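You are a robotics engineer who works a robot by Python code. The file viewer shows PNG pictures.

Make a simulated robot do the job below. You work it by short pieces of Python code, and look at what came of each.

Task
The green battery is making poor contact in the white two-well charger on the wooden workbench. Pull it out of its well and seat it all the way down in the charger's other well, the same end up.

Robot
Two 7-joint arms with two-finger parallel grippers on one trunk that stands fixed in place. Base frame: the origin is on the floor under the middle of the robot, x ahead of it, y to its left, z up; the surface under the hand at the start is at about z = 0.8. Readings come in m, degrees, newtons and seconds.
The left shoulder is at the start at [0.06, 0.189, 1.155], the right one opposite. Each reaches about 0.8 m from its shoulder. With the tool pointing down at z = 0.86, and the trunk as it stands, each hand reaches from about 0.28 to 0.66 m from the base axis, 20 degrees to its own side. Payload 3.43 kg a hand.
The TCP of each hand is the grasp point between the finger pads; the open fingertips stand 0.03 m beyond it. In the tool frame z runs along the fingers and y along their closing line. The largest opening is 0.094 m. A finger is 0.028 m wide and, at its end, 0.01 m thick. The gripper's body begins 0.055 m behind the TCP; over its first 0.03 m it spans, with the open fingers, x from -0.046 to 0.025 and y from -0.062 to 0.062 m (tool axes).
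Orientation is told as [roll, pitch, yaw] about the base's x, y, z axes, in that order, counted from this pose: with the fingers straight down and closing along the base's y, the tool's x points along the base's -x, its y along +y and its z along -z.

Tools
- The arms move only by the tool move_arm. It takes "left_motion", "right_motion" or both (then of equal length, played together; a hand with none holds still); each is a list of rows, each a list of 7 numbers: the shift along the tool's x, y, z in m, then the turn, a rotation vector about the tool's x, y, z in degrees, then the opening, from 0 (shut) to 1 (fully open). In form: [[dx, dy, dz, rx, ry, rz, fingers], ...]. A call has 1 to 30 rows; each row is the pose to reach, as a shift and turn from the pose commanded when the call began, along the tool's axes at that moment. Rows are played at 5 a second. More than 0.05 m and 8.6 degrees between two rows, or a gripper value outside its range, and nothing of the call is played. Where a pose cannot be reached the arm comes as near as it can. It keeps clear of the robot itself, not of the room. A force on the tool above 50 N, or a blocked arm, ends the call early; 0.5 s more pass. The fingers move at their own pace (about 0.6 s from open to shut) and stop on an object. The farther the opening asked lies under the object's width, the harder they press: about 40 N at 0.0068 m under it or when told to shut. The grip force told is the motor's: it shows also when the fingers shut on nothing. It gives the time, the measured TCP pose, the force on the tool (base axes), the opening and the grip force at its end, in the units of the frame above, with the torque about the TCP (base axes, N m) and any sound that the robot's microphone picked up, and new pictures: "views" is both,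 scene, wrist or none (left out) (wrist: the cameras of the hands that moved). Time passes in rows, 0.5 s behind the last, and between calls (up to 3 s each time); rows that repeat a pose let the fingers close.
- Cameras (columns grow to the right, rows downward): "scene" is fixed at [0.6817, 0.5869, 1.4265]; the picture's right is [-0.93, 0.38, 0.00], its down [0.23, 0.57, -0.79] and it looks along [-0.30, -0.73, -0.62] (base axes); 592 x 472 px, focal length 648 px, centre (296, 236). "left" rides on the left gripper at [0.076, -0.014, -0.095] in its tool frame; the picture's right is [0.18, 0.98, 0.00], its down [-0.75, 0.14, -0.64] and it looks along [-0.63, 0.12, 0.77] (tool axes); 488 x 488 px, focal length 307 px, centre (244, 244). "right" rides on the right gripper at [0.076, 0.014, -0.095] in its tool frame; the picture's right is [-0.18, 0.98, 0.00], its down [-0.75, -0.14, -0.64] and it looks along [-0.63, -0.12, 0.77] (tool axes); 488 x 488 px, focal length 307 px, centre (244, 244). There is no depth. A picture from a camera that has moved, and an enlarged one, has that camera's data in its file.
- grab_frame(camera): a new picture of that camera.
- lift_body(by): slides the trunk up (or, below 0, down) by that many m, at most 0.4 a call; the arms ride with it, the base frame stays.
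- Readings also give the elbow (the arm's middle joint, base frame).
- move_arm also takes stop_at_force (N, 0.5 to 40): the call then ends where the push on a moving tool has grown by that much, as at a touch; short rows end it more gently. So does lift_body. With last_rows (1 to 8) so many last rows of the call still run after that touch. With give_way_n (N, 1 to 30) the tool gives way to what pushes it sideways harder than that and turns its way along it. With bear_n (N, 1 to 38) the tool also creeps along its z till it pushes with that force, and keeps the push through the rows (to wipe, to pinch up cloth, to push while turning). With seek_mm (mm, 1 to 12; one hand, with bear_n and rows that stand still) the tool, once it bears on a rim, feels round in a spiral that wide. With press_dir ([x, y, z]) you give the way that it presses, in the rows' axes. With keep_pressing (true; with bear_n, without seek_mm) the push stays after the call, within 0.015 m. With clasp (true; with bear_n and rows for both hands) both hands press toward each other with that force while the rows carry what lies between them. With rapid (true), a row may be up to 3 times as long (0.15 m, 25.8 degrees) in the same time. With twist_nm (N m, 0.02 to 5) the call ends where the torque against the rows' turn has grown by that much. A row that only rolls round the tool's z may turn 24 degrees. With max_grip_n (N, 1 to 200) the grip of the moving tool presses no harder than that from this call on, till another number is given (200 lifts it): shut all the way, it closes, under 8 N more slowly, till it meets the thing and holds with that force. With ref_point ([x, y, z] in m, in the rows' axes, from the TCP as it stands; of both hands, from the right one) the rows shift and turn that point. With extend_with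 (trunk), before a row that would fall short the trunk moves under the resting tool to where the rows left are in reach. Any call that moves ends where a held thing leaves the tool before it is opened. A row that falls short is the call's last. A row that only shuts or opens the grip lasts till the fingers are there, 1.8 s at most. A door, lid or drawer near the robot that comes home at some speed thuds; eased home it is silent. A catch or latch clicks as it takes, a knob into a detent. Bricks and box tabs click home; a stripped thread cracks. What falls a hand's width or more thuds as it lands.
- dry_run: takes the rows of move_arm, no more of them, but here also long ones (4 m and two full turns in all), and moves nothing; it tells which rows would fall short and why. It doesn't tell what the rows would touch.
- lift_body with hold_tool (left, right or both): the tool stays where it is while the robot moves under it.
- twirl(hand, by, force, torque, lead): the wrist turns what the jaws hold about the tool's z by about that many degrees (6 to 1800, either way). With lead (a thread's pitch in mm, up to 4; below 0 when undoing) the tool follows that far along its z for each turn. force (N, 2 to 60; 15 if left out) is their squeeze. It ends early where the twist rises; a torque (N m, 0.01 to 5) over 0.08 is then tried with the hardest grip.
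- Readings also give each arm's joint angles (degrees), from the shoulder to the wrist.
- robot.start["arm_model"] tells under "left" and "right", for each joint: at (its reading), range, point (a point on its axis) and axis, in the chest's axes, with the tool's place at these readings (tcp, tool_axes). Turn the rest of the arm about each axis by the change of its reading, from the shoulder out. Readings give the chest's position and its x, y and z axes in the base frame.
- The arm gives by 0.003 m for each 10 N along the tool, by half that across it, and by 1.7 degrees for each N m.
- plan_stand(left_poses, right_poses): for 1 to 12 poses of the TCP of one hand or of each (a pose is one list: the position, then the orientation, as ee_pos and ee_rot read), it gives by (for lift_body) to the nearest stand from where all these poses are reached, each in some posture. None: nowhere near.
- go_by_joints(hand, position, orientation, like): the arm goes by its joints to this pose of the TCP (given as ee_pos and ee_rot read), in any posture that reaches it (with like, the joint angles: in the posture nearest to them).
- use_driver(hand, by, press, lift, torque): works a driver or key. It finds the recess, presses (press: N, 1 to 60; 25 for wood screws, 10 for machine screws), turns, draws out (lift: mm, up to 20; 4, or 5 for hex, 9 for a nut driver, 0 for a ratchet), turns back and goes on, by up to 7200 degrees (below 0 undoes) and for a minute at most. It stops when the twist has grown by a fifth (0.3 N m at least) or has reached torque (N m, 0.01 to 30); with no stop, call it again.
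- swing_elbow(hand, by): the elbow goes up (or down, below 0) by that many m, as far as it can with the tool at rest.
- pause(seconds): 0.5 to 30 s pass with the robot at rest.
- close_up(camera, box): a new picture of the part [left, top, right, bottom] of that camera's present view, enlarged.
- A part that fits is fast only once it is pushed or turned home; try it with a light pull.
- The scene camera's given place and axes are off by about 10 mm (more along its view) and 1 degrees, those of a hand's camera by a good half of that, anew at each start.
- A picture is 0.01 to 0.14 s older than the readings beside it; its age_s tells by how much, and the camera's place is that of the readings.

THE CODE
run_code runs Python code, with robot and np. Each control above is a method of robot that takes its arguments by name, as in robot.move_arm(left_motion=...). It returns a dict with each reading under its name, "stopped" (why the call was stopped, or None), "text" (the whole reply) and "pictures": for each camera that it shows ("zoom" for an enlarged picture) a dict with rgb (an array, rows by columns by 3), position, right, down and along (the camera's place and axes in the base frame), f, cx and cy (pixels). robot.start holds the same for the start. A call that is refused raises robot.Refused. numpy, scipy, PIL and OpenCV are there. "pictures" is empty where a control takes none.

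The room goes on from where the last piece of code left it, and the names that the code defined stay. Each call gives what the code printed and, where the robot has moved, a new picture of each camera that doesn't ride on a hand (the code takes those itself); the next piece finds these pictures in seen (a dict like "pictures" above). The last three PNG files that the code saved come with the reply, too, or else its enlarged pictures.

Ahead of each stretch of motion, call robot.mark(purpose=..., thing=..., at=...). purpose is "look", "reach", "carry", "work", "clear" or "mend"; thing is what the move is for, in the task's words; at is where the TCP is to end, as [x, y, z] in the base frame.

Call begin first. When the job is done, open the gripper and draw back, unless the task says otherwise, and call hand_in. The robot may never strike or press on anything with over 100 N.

Request:
begin()

```text
The code runs in /workdir/runs/start0.
clock: 0.0
left_ee_pos: [0.4196, 0.2729, 1.112]
left_ee_rot: [0.0, 0.1, 0.1]
left_wrist_force: [-0.3, 0.4, 0.4]
left_wrist_torque: [-0.02, 0.04, -0.01]
left_opening: 0.0943
left_grasp_force: 0.0
left_joint angles: [13.1, 12.3, 9.8, 102.8, 0.0, 55.0, -13.1]
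left_elbow: [0.1857, 0.2181, 1.4445]
right_ee_pos: [0.4351, -0.1057, 1.071]
right_ee_rot: [0.0, 0.1, 0.0]
right_wrist_force: [0.0, -0.4, -1.2]
right_wrist_torque: [0.02, 0.01, -0.01]
right_opening: 0.094
right_grasp_force: 0.1
right_joint angles: [-12.5, 9.9, 26.8, 92.1, 0.0, 51.2, 12.4]
right_elbow: [0.2062, -0.1537, 1.4163]
trunk travel left (down, up): [-0.727, 0.263]
chest position: [0.0014, 0.0008, 1.1548]
chest axes: [[1.0, 0.0004, -0.0014], [-0.0004, 1.0, -0.0004], [0.0014, 0.0004, 1.0]]
at 0 s; pictures: scene
```

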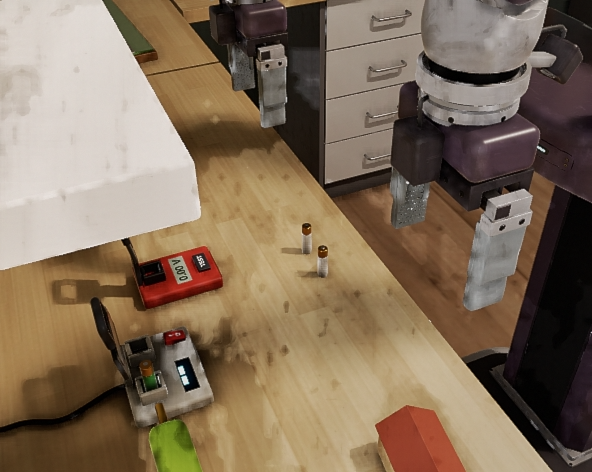

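```python
from PIL import Image
import json
print({k:(v if k not in('pictures','text') else None) for k,v in robot.start.items()})
def save(p,name,scale=1):
    im=Image.fromarray(p['rgb'])
    if scale!=1: im=im.resize((int(im.width*scale),int(im.height*scale)),Image.LANCZOS)
    im.save(name)
z=robot.close_up(camera='scene',box=[80,290,240,450]); Z0=z['pictures']['zoom']; save(Z0,'z0.png')
print({k:v for k,v in Z0.items() if k!='rgb'},Z0['rgb'].shape)
L0=robot.grab_frame(camera='left')['pictures']['left'];save(L0,'l0.png',1.6)
R0=robot.grab_frame(camera='right')['pictures']['right'];save(R0,'r0.png',1.6)
print({k:v for k,v in L0.items() if k!='rgb'})
print({k:v for k,v in R0.items() if k!='rgb'})
```

```text
{'stopped': None, 'text': None, 'clock': 0.0, 'left_ee_pos': [0.4196, 0.2729, 1.112], 'left_ee_rot': [0.0, 0.1, 0.1], 'left_wrist_force': [-0.3, 0.4, 0.4], 'left_wrist_torque': [-0.02, 0.04, -0.01], 'left_opening': 0.0943, 'left_grasp_force': 0.0, 'left_joint angles': [13.1, 12.3, 9.8, 102.8, 0.0, 55.0, -13.1], 'left_elbow': [0.1857, 0.2181, 1.4445], 'right_ee_pos': [0.4351, -0.1057, 1.071], 'right_ee_rot': [0.0, 0.1, 0.0], 'right_wrist_force': [0.0, -0.4, -1.2], 'right_wrist_torque': [0.02, 0.01, -0.01], 'right_opening': 0.094, 'right_grasp_force': 0.1, 'right_joint angles': [-12.5, 9.9, 26.8, 92.1, 0.0, 51.2, 12.4], 'right_elbow': [0.2062, -0.1537, 1.4163], 'trunk travel left (down, up)': [-0.727, 0.263], 'chest position': [0.0014, 0.0008, 1.1548], 'chest axes': [[1.0, 0.0004, -0.0014], [-0.0004, 1.0, -0.0004], [0.0014, 0.0004, 1.0]], 'pictures': None, 'arm_model': {'left': {'at': [13.08, 12.33, 9.83, 102.83, 0.0, 54.98, -13.06], 'range': [[-129.0, 129.0], [-18.0, 155.0], [-26.0, 95.0], [2.0, 147.0], [-164.0, 164.0], [-115.0, 55.0], [-172.0, 172.0]], 'point': [[0.0585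, 0.1884, -0.0994], [0.0584, 0.1883, 0.0006], [0.0912, 0.196, 0.1557], [0.1806, 0.2167, 0.2898], [0.2691, 0.2373, 0.2687], [0.416, 0.2714, 0.1634], [0.4161, 0.2715, 0.0934]], 'axis': [[-0.0014, -0.0004, 1.0], [-0.2264, 0.974, 0.0001], [-0.2264, 0.974, 0.0001], [-0.2264, 0.974, 0.0001], [-0.7987, -0.1857, 0.5723], [-0.2264, 0.974, 0.0001], [-0.0018, -0.0005, 1.0]], 'slides': [False, False, False, False, False, False, False], 'tcp': [0.4164, 0.2715, -0.0416], 'tool_axes': [[-1.0, -0.0004, -0.0018], [-0.0004, 1.0, 0.0005], [0.0018, 0.0005, -1.0]]}, 'right': {'at': [-12.46, 9.92, 26.75, 92.06, 0.0, 51.24, 12.44], 'range': [[-129.0, 129.0], [-18.0, 155.0], [-26.0, 95.0], [2.0, 147.0], [-164.0, 164.0], [-115.0, 55.0], [-172.0, 172.0]], 'point': [[0.0585, -0.1893, -0.0996], [0.0584, -0.1893, 0.0004], [0.0849, -0.1835, 0.1568], [0.2044, -0.1571, 0.2636], [0.2916, -0.1378, 0.2367], [0.4318, -0.1068, 0.1218], [0.432, -0.1068, 0.0518]], 'axis': [[0.0014, 0.0004, -1.0], [-0.2158, 0.9764, 0.0001], [-0.2158, 0.9764, 0.0001], [-0.2158, 0.9764, 0.0001], [0.7625, 0.1686, -0.6246], [-0.2158, 0.9764, 0.0001], [0.0018, 0.0005, -1.0]], 'slides': [False, False, False, False, False, False, False], 'tcp': [0.4322, -0.1067, -0.0832], 'tool_axes': [[-1.0, -0.0004, -0.0018], [-0.0004, 1.0, 0.0005], [0.0018, 0.0005, -1.0]]}}}
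{'position': array([0.6817, 0.5869, 1.4265]), 'right': array([-0.9255,  0.3788,  0.    ]), 'down': array([ 0.2346,  0.5731, -0.7852]), 'along': array([-0.2974, -0.7267, -0.6193]), 'f': 1912.8, 'cx': 697.2, 'cy': -159.3, 'age_s': 0.075} (472, 592, 3)
{'position': array([0.3429, 0.258 , 1.2077]), 'right': array([-1.830e-01,  9.831e-01,  2.000e-04]), 'down': array([0.7546, 0.1403, 0.6409]), 'along': array([ 0.6301,  0.1174, -0.7676]), 'f': 307.3, 'cx': 244.0, 'cy': 244.0, 'age_s': 0.043}
{'position': array([ 0.3583, -0.0905,  1.1655]), 'right': array([ 1.845e-01,  9.829e-01, -4.000e-04]), 'down': array([ 0.754 , -0.1413,  0.6415]), 'along': array([ 0.6304, -0.1186, -0.7671]), 'f': 307.3, 'cx': 244.0, 'cy': 244.0, 'age_s': 0.043}
at 0 s; pictures: z0.png, l0.png, r0.png
```

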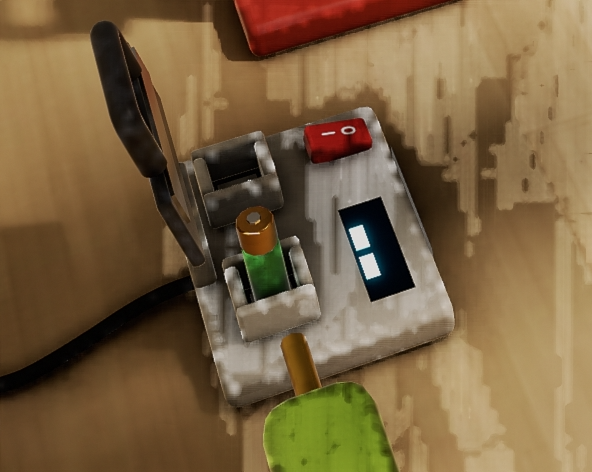

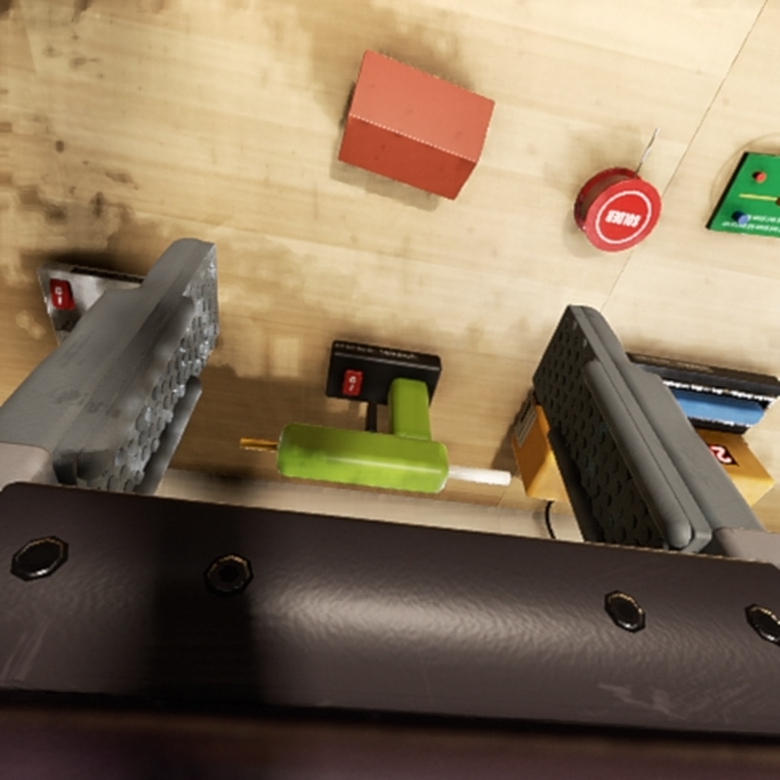

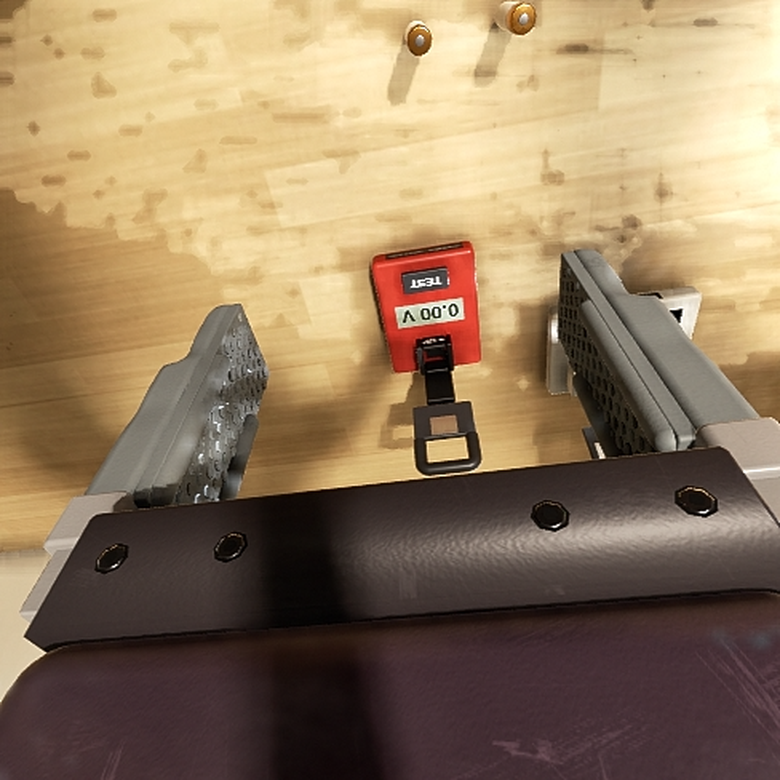

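```python
S0=robot.grab_frame(camera='scene')['pictures']['scene'];save(S0,'s0.png',2)
Z1=robot.close_up(camera='scene',box=[105,325,205,405])['pictures']['zoom']; save(Z1,'z1.png',2)
Z2=robot.close_up(camera='scene',box=[70,290,180,378])['pictures']['zoom']; save(Z2,'z2.png',2)
def ray(p,u,v):
    d=p['along']+p['right']*(u-p['cx'])/p['f']+p['down']*(v-p['cy'])/p['f']
    return np.array(p['position']),d/np.linalg.norm(d)
def onz(p,u,v,z):
    o,d=ray(p,u,v); return o+d*(z-o[2])/d[2]
def proj(p,X):
    r=np.array(X)-p['position']; a=r@p['along']
    return np.array([p['cx']+p['f']*(r@p['right'])/a,p['cy']+p['f']*(r@p['down'])/a])
def tri(*rs):
    A=np.zeros((3,3));b=np.zeros(3)
    for o,d in rs:
        M=np.eye(3)-np.outer(d,d);A+=M;b+=M@o
    X=np.linalg.solve(A,b)
    return X,[float(np.linalg.norm(np.cross(X-o,d))) for o,d in rs]
np.set_printoptions(precision=4,suppress=True)
print(tri(ray(S0,306.5,225),ray(R0,420/1.6,39/1.6)))
print(tri(ray(S0,322.5,247.5),ray(R0,522/1.6,18/1.6)))
print(tri(ray(S0,201,262),ray(R0,425/1.6,281/1.6)))
print(tri(ray(Z0,337,135),ray(L0,60/1.6,294/1.6)))
for z in (.8,.82,.85,.87):print(z,onz(Z0,254,218,z))
```

```text
(array([ 0.387 , -0.0824,  0.8693]), [0.004359670901957823, 0.0043596709019576895])
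(array([ 0.3866, -0.0317,  0.8668]), [0.0026702623671887365, 0.002670262367188835])
(array([ 0.5385, -0.1002,  0.8323]), [0.006157922265707156, 0.00615792226570735])
(array([0.6095, 0.0055, 0.8168]), [0.002513511443249288, 0.0025135114432492077])
0.8 [0.652  0.0193 0.8   ]
0.82 [0.653  0.0374 0.82  ]
0.85 [0.6544 0.0646 0.85  ]
0.87 [0.6553 0.0827 0.87  ]
at 0 s; pictures: s0.png, z1.png, z2.png
```

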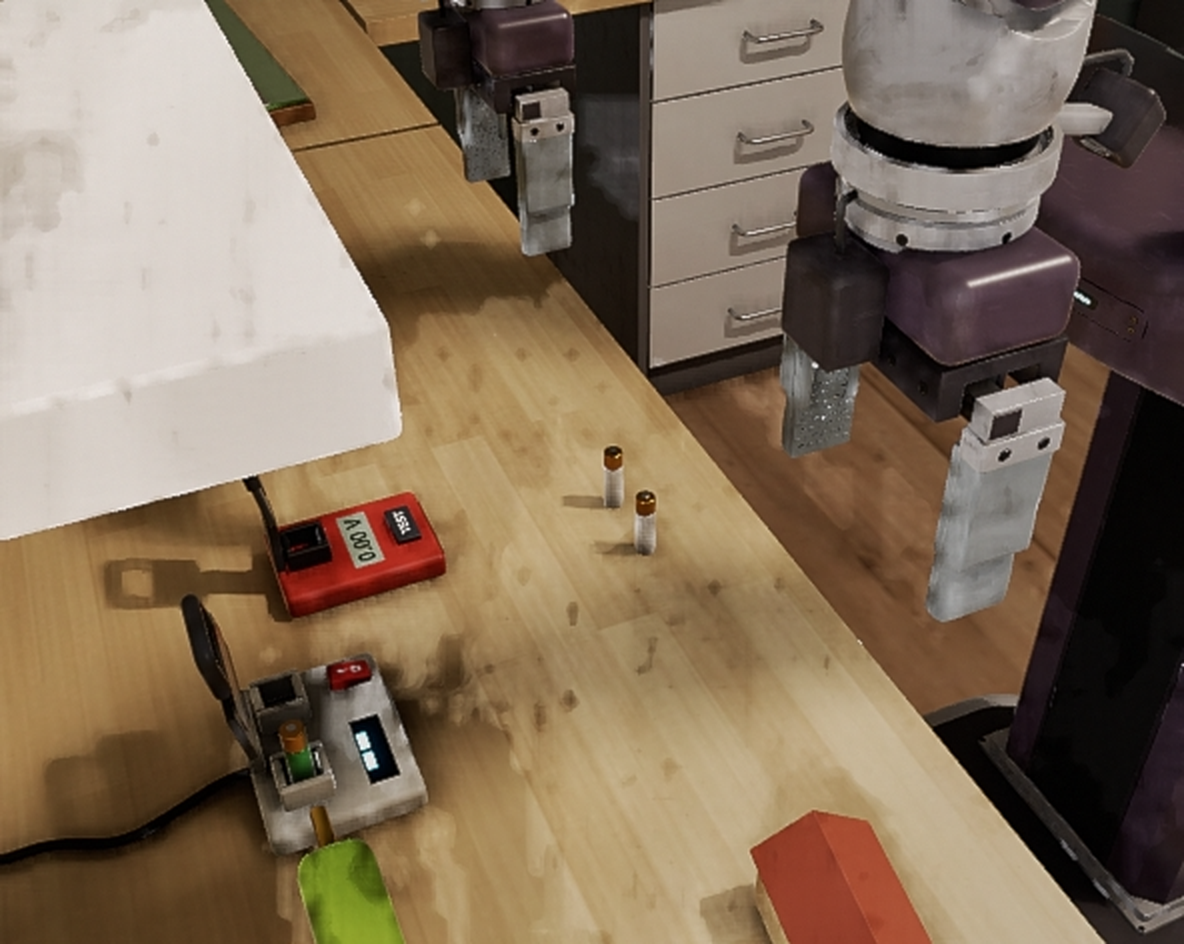

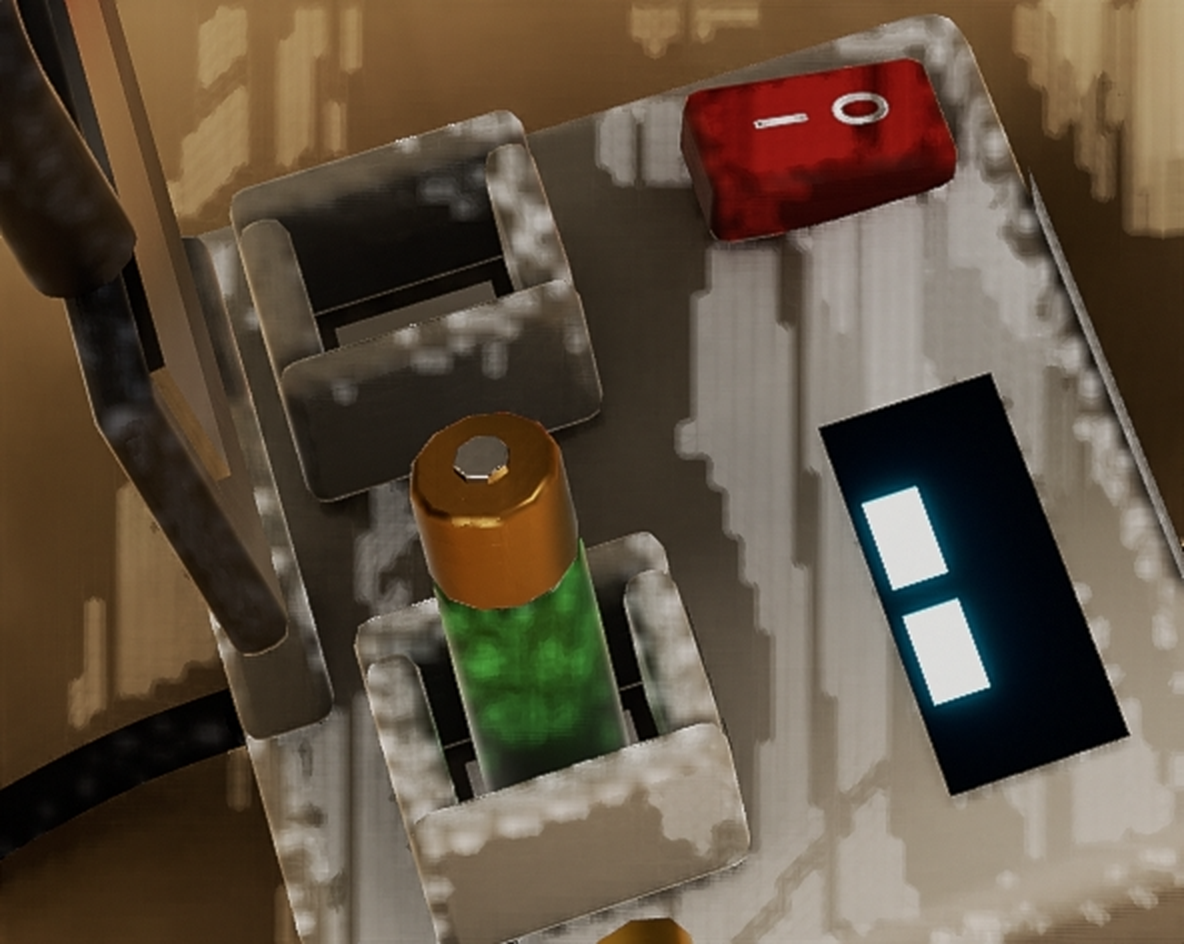

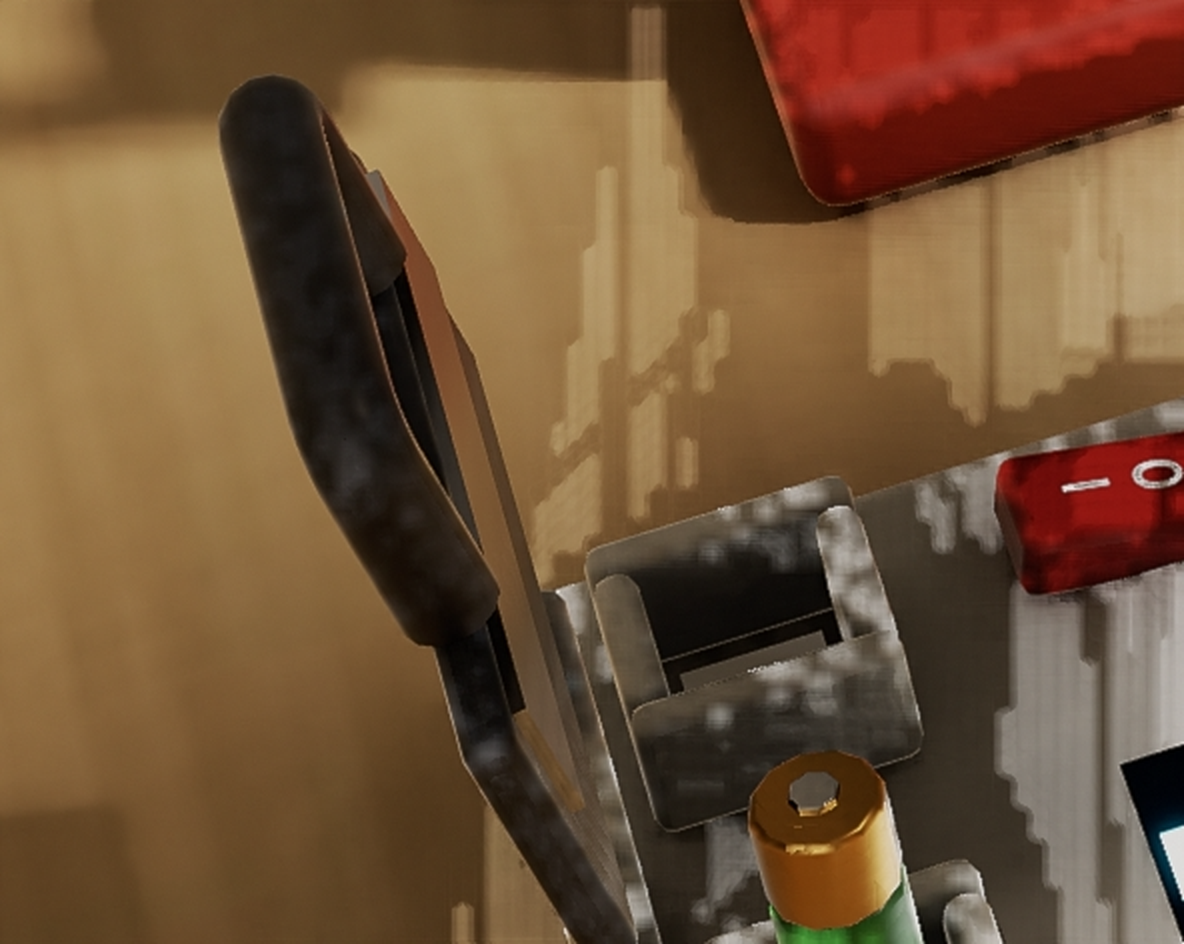

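```python
print('nozzle',tri(ray(Z0,293,338),ray(L0,240/1.6,443/1.6)))
for z in (.82,):
    a=onz(Z1,820/2,428/2,z);b=onz(Z1,952/2,796/2,z);c=onz(Z1,1129/2,734/2,z);d=onz(Z1,990/2,373/2,z)
    print(a,b,c,d,np.degrees(np.arctan2(*(b-a)[[1,0]])),np.degrees(np.arctan2(*(c-d)[[1,0]])),np.degrees(np.arctan2(*(a-d)[[1,0]])))
for z in (.835,.84):
    print('B',[onz(Z1,u/2,v/2,z) for u,v in [(232,192),(515,108),(570,280),(283,370)]])
    print('A',[onz(Z1,u/2,v/2,z) for u,v in [(357,622),(658,530),(722,724),(416,820)]])
for z in (1.05,1.1,1.2,1.3): print('shelf',onz(S0,195,163,z),onz(S0,100,0,z))
a=robot.close_up(camera='right',box=[0,310,150,460])['pictures']['zoom'];save(a,'a.png',1.5)
ZR=robot.close_up(camera='right',box=[320,150,470,300])['pictures']['zoom'];save(ZR,'b.png',2)
ZL=robot.close_up(camera='left',box=[0,130,120,250])['pictures']['zoom'];save(ZL,'c.png',2)
```

```text
nozzle (array([0.6561, 0.1879, 0.924 ]), [0.0020291936178994645, 0.0020291936178994407])
[0.62   0.0464 0.82  ] [0.6194 0.0972 0.82  ] [0.6013 0.0965 0.82  ] [0.6019 0.0458 0.82  ] 90.71294573917334 90.74660492547052 1.8396546895615333
B [array([0.6702, 0.0056, 0.835 ]), array([0.6406, 0.005 , 0.835 ]), array([0.6405, 0.0308, 0.835 ]), array([0.6699, 0.0318, 0.835 ])]
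A [array([0.6694, 0.0668, 0.835 ]), array([0.6396, 0.0666, 0.835 ]), array([0.6393, 0.0926, 0.835 ]), array([0.6689, 0.0928, 0.835 ])]
B [array([0.6703, 0.0106, 0.84  ]), array([0.6409, 0.01  , 0.84  ]), array([0.6408, 0.0355, 0.84  ]), array([0.67  , 0.0365, 0.84  ])]
A [array([0.6695, 0.0712, 0.84  ]), array([0.6399, 0.071 , 0.84  ]), array([0.6396, 0.0967, 0.84  ]), array([0.669 , 0.0969, 0.84  ])]
shelf [ 0.5543 -0.0161  1.05  ] [ 0.5654 -0.5982  1.05  ]
shelf [0.5712 0.064  1.1   ] [ 0.5808 -0.4408  1.1   ]
shelf [0.6051 0.2242 1.2   ] [ 0.6117 -0.1261  1.2   ]
shelf [0.6389 0.3843 1.3   ] [0.6426 0.1887 1.3   ]
at 0 s; pictures: a.png, b.png, c.png
```

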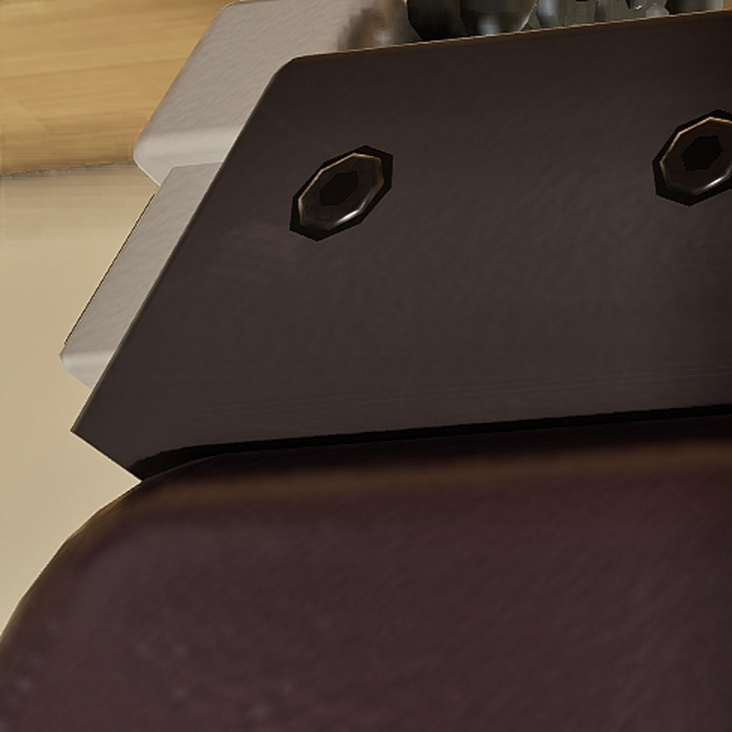

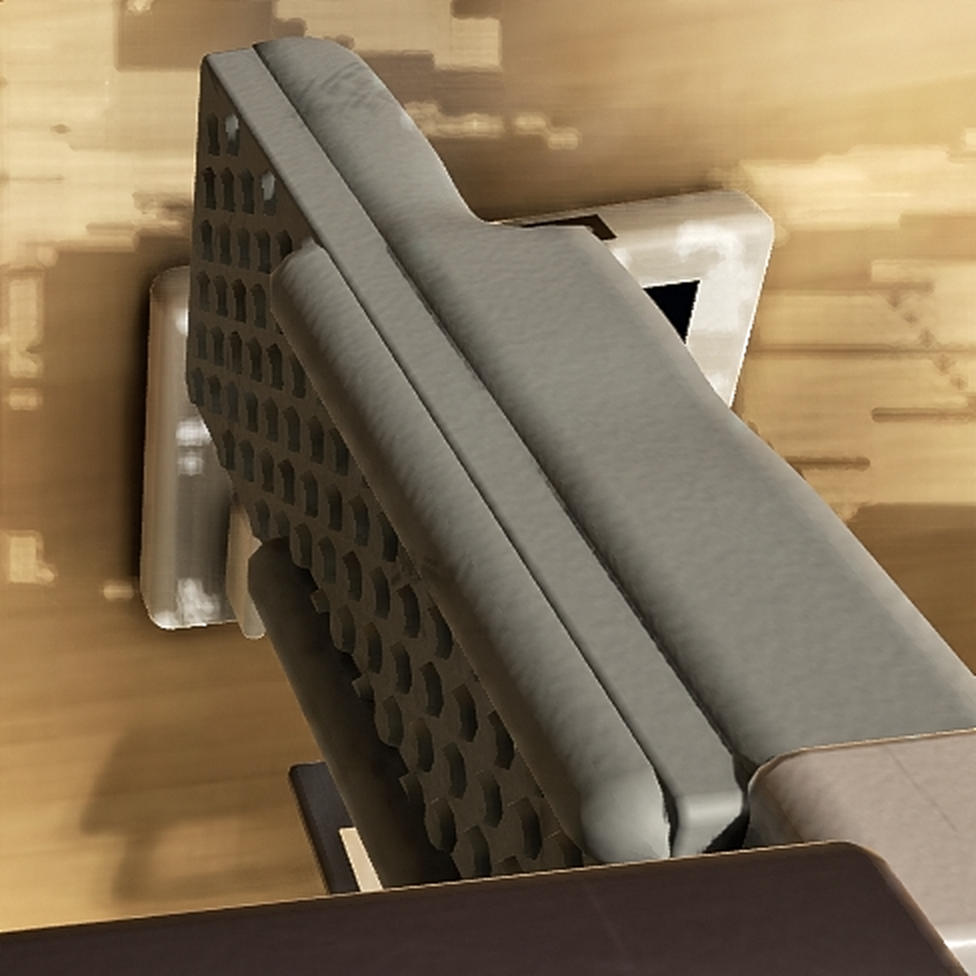

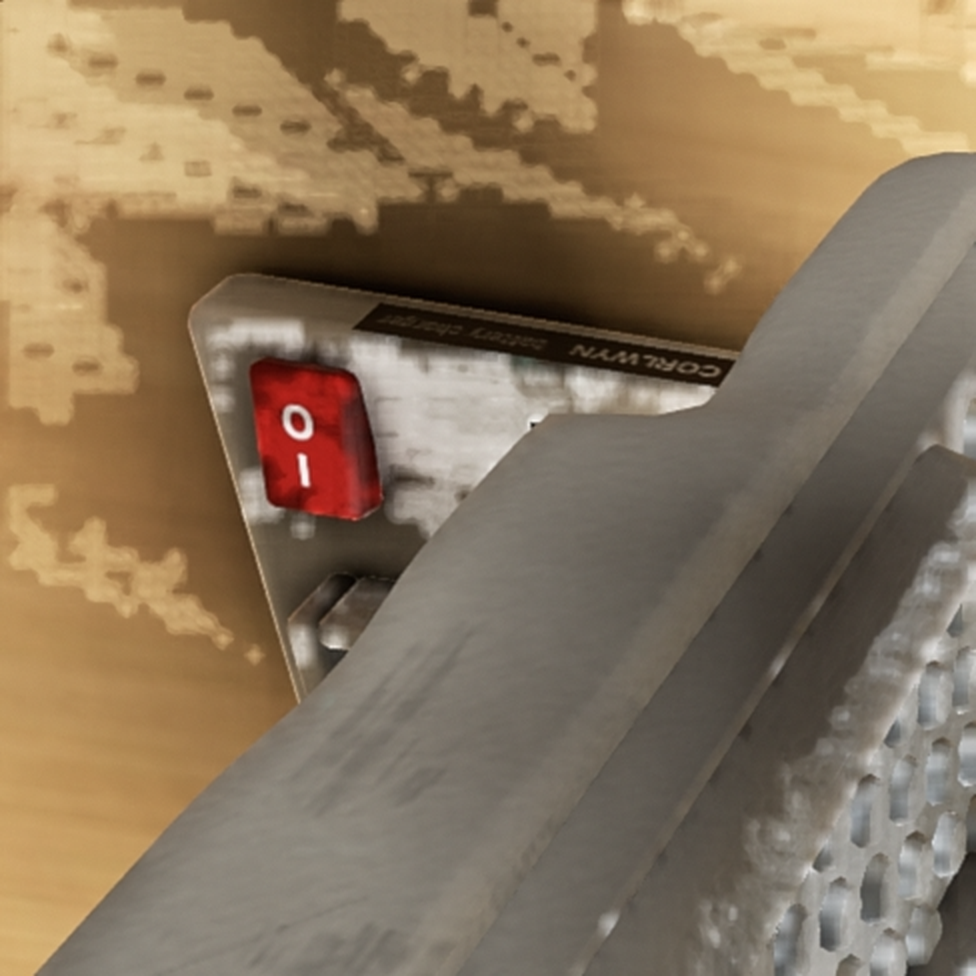

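```python
from scipy.spatial.transform import Rotation as Rot, Slerp
RB=np.diag([-1.,1,-1])
def Rof(rpy): return Rot.from_euler('xyz',rpy,degrees=True).as_matrix()@RB
cmd={'p':np.array(robot.start['left_ee_pos']),'R':Rof(robot.start['left_ee_rot']),'g':1.0}
def rows_of(poses):
    out=[]
    for p,R,g in poses:
        d=cmd['R'].T@(np.array(p)-cmd['p']); rv=Rot.from_matrix(cmd['R'].T@R).as_rotvec(degrees=True)
        out.append([*map(float,d),*map(float,rv),float(g)])
    return out
def seg(p1,R1,g1,n,frm=None):
    p0,R0_,g0=frm or (cmd['p'],cmd['R'],cmd['g'])
    sl=Slerp([0,1],Rot.from_matrix([R0_,R1])); out=[]
    for i in range(1,n+1):
        s=0.5-0.5*np.cos(np.pi*i/n)
        out.append((p0+(np.array(p1)-p0)*s,sl(min(s,1)).as_matrix(),g0+(g1-g0)*s))
    return out
def show(r):
    for k in ('stopped','clock','left_ee_pos','left_ee_rot','left_wrist_force','left_wrist_torque','left_opening','left_grasp_force','left_joint angles','left_elbow','chest position'): print(k,r.get(k))
def go(poses,**kw):
    r=robot.move_arm(left_motion=rows_of(poses),**kw)
    cmd['p'],cmd['R'],cmd['g']=np.array(poses[-1][0]),poses[-1][1],poses[-1][2]
    print(r['text']); return r
RG=Rof([0,-35,0])
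P=seg([0.594,0.08,0.938],RG,0.45,12)
P2=seg([0.64,0.08,0.872],RG,0.45,4,P[-1]);P3=seg([0.64,0.08,0.91],RG,0.45,2,P2[-1]);P4=seg([0.64,0.02,0.91],RG,0.45,3,P3[-1]);P5=seg([0.64,0.02,0.87],RG,0.45,2,P4[-1])
print(robot.dry_run(left_motion=rows_of(P+P2+P3+P4+P5))['text'])
def ony(p,u,v,y):
    o,d=ray(p,u,v); return o+d*(y-o[1])/d[1]
for y in (.08,.09):print(ony(Z2,310/2,470/2,y),ony(Z2,497/2,595/2,y),ony(Z2,583/2,805/2,y),ony(Z1,285/2,640/2,y))
```

```text
every row is in reach
[0.6948 0.08   0.9315] [0.681 0.08  0.908] [0.6778 0.08   0.8752] [0.6765 0.08   0.8505]
[0.6946 0.09   0.9413] [0.681  0.09   0.9182] [0.6779 0.09   0.886 ] [0.6766 0.09   0.8619]
at 0 s; pictures: scene
```

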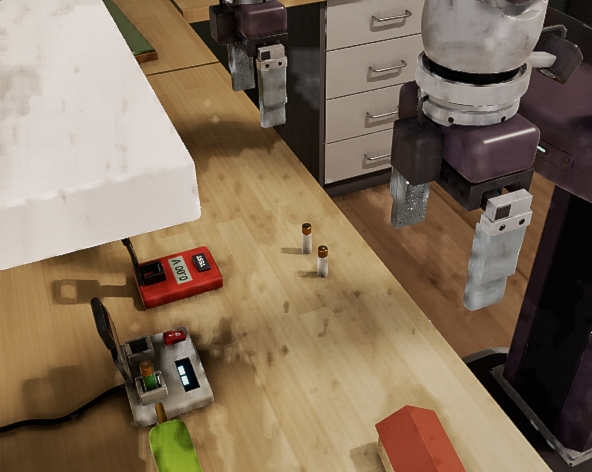

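```python
robot.mark(purpose='reach',thing='green battery',at=[0.594,0.08,0.938])
r1=go(P,views='both')
L1=r1['pictures']['left'];save(L1,'l1.png',2)
c=proj(L1,[0.655,0.05,0.85]);print(c)
ZL1=robot.close_up(camera='left',box=[int(c[0]-80),int(c[1]-80),int(c[0]+80),int(c[1]+80)])['pictures']['zoom'];save(ZL1,'zl1.png',2)
ZS1=robot.close_up(camera='scene',box=[90,260,290,420])['pictures']['zoom'];save(ZS1,'zs1.png',2)
```

```text
clock: 3.6
left_ee_pos: [0.5933, 0.0792, 0.9385]
left_ee_rot: [-0.2, -35.0, 0.0]
left_wrist_force: [-0.3, 0.5, 0.6]
left_wrist_torque: [0.0, 0.03, -0.01]
left_opening: 0.0433
left_grasp_force: 0.1
left_joint angles: [-14.8, 23.8, 57.0, 58.9, -54.5, 10.4, 66.4]
left_elbow: [0.2792, 0.1328, 1.2913]
right_ee_pos: [0.4345, -0.1068, 1.0709]
right_ee_rot: [0.0, 0.1, 0.0]
right_wrist_force: [0.3, -1.0, 0.1]
right_wrist_torque: [-0.04, -0.02, -0.02]
right_opening: 0.094
right_grasp_force: 0.1
right_joint angles: [-12.5, 9.8, 26.7, 92.1, 0.0, 51.3, 12.5]
right_elbow: [0.2038, -0.1557, 1.42]
left joints allow a turn about the tool's z of: [310.0, -140.0]
trunk travel left (down, up): [-0.727, 0.263]
chest position: [0.0018, 0.0005, 1.1538]
chest axes: [[1.0, 0.0, -0.0018], [0.0, 1.0, 0.0001], [0.0018, -0.0001, 1.0]]
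[202.7561 129.1492]
at 4 s; pictures: scene, l1.png, zl1.png, zs1.png
```

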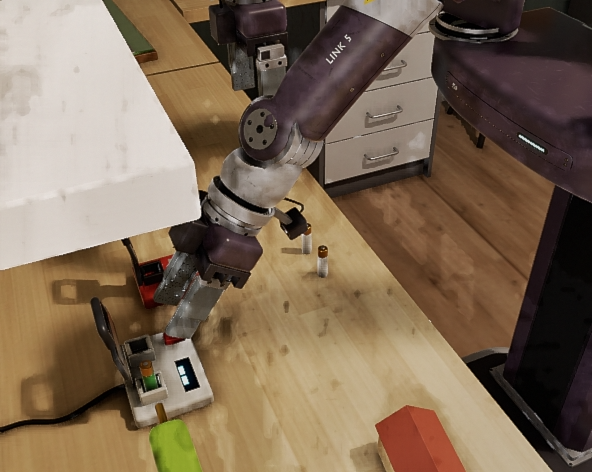

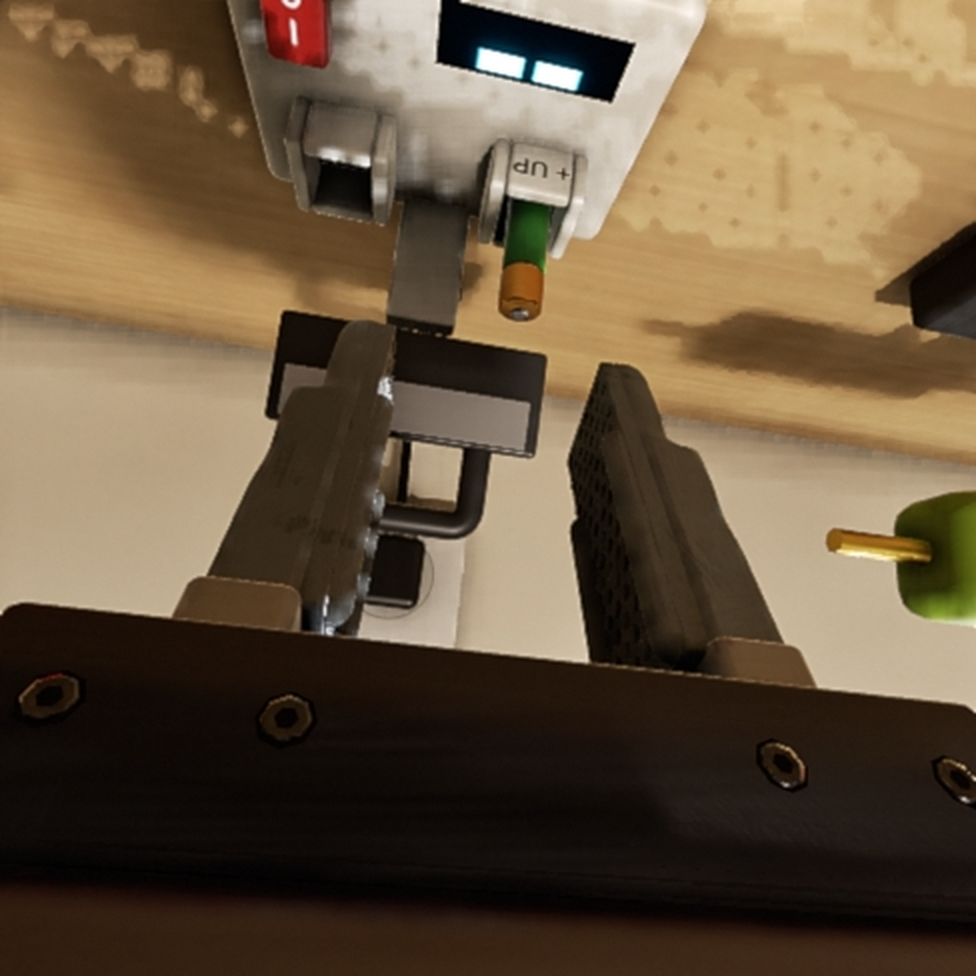

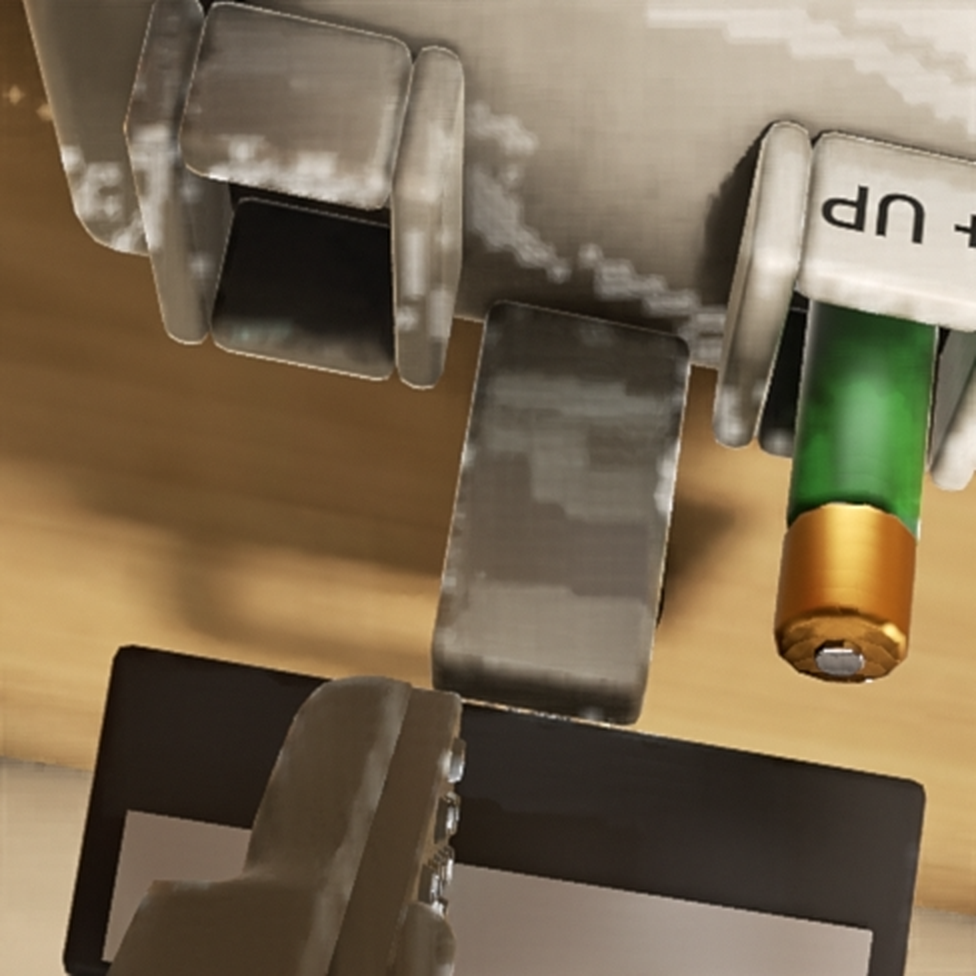

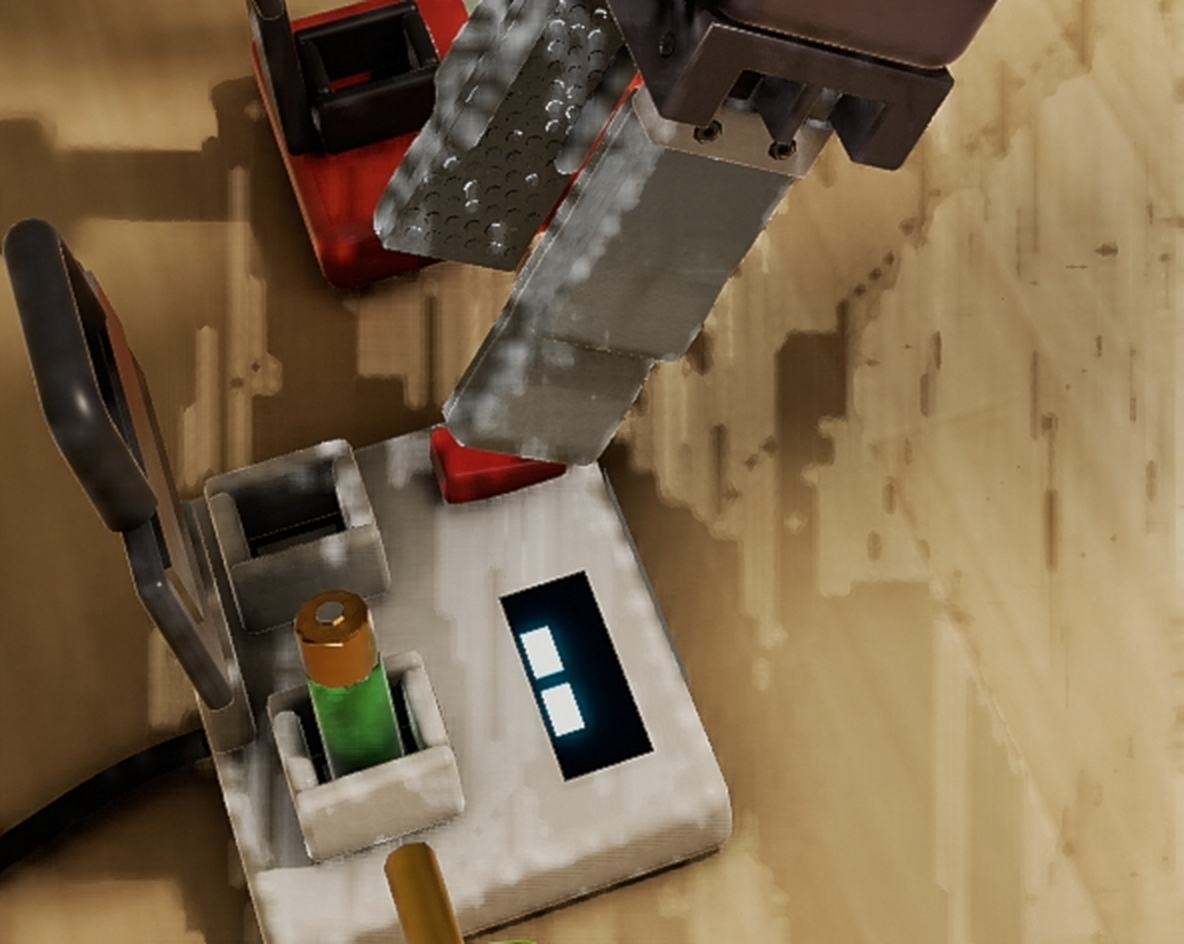

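```python
ZL2=robot.close_up(camera='left',box=[200,0,362,162])['pictures']['zoom'];save(ZL2,'zl2.png',2)
ZL3=robot.close_up(camera='left',box=[150,130,350,330])['pictures']['zoom'];save(ZL3,'zl3.png',2)
ZS2=robot.close_up(camera='scene',box=[140,270,240,350])['pictures']['zoom'];save(ZS2,'zs2.png',2)
print('top',tri(ray(Z1,482/2,457/2),ray(ZL1,840/2,660/2)))
p=np.array(r1['left_ee_pos']);R=Rof(r1['left_ee_rot'])
for sx in(-1,1):
  for sy in(-1,1):
    X=p+R@np.array([sx*.014,sy*.0433/2,.03]);print(sx,sy,X,proj(ZL3,X)*2,proj(ZS2,X)*2)
print({k:v for k,v in L1.items() if k!='rgb'})
```

```text
top (array([0.6533, 0.0862, 0.868 ]), [0.004617140077562328, 0.0046171400775624535])
-1 -1 [0.6219 0.0574 0.922 ] [236.2662 419.3976] [288.471  440.6726]
-1 1 [0.622  0.1007 0.9219] [645.7479 481.7706] [399.7319 758.4475]
1 -1 [0.599  0.0574 0.906 ] [264.7839 168.8895] [546.0518 496.9767]
1 1 [0.5991 0.1007 0.9058] [724.6699 248.3969] [666.2036 809.6689]
{'position': array([0.4751, 0.0637, 0.9735]), 'right': array([-0.1512,  0.9825, -0.1084]), 'down': array([0.2467, 0.1436, 0.9584]), 'along': array([ 0.9572,  0.1181, -0.2642]), 'f': 307.3, 'cx': 244.0, 'cy': 244.0, 'age_s': 0.028}
at 4 s; pictures: zl2.png, zl3.png, zs2.png
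```

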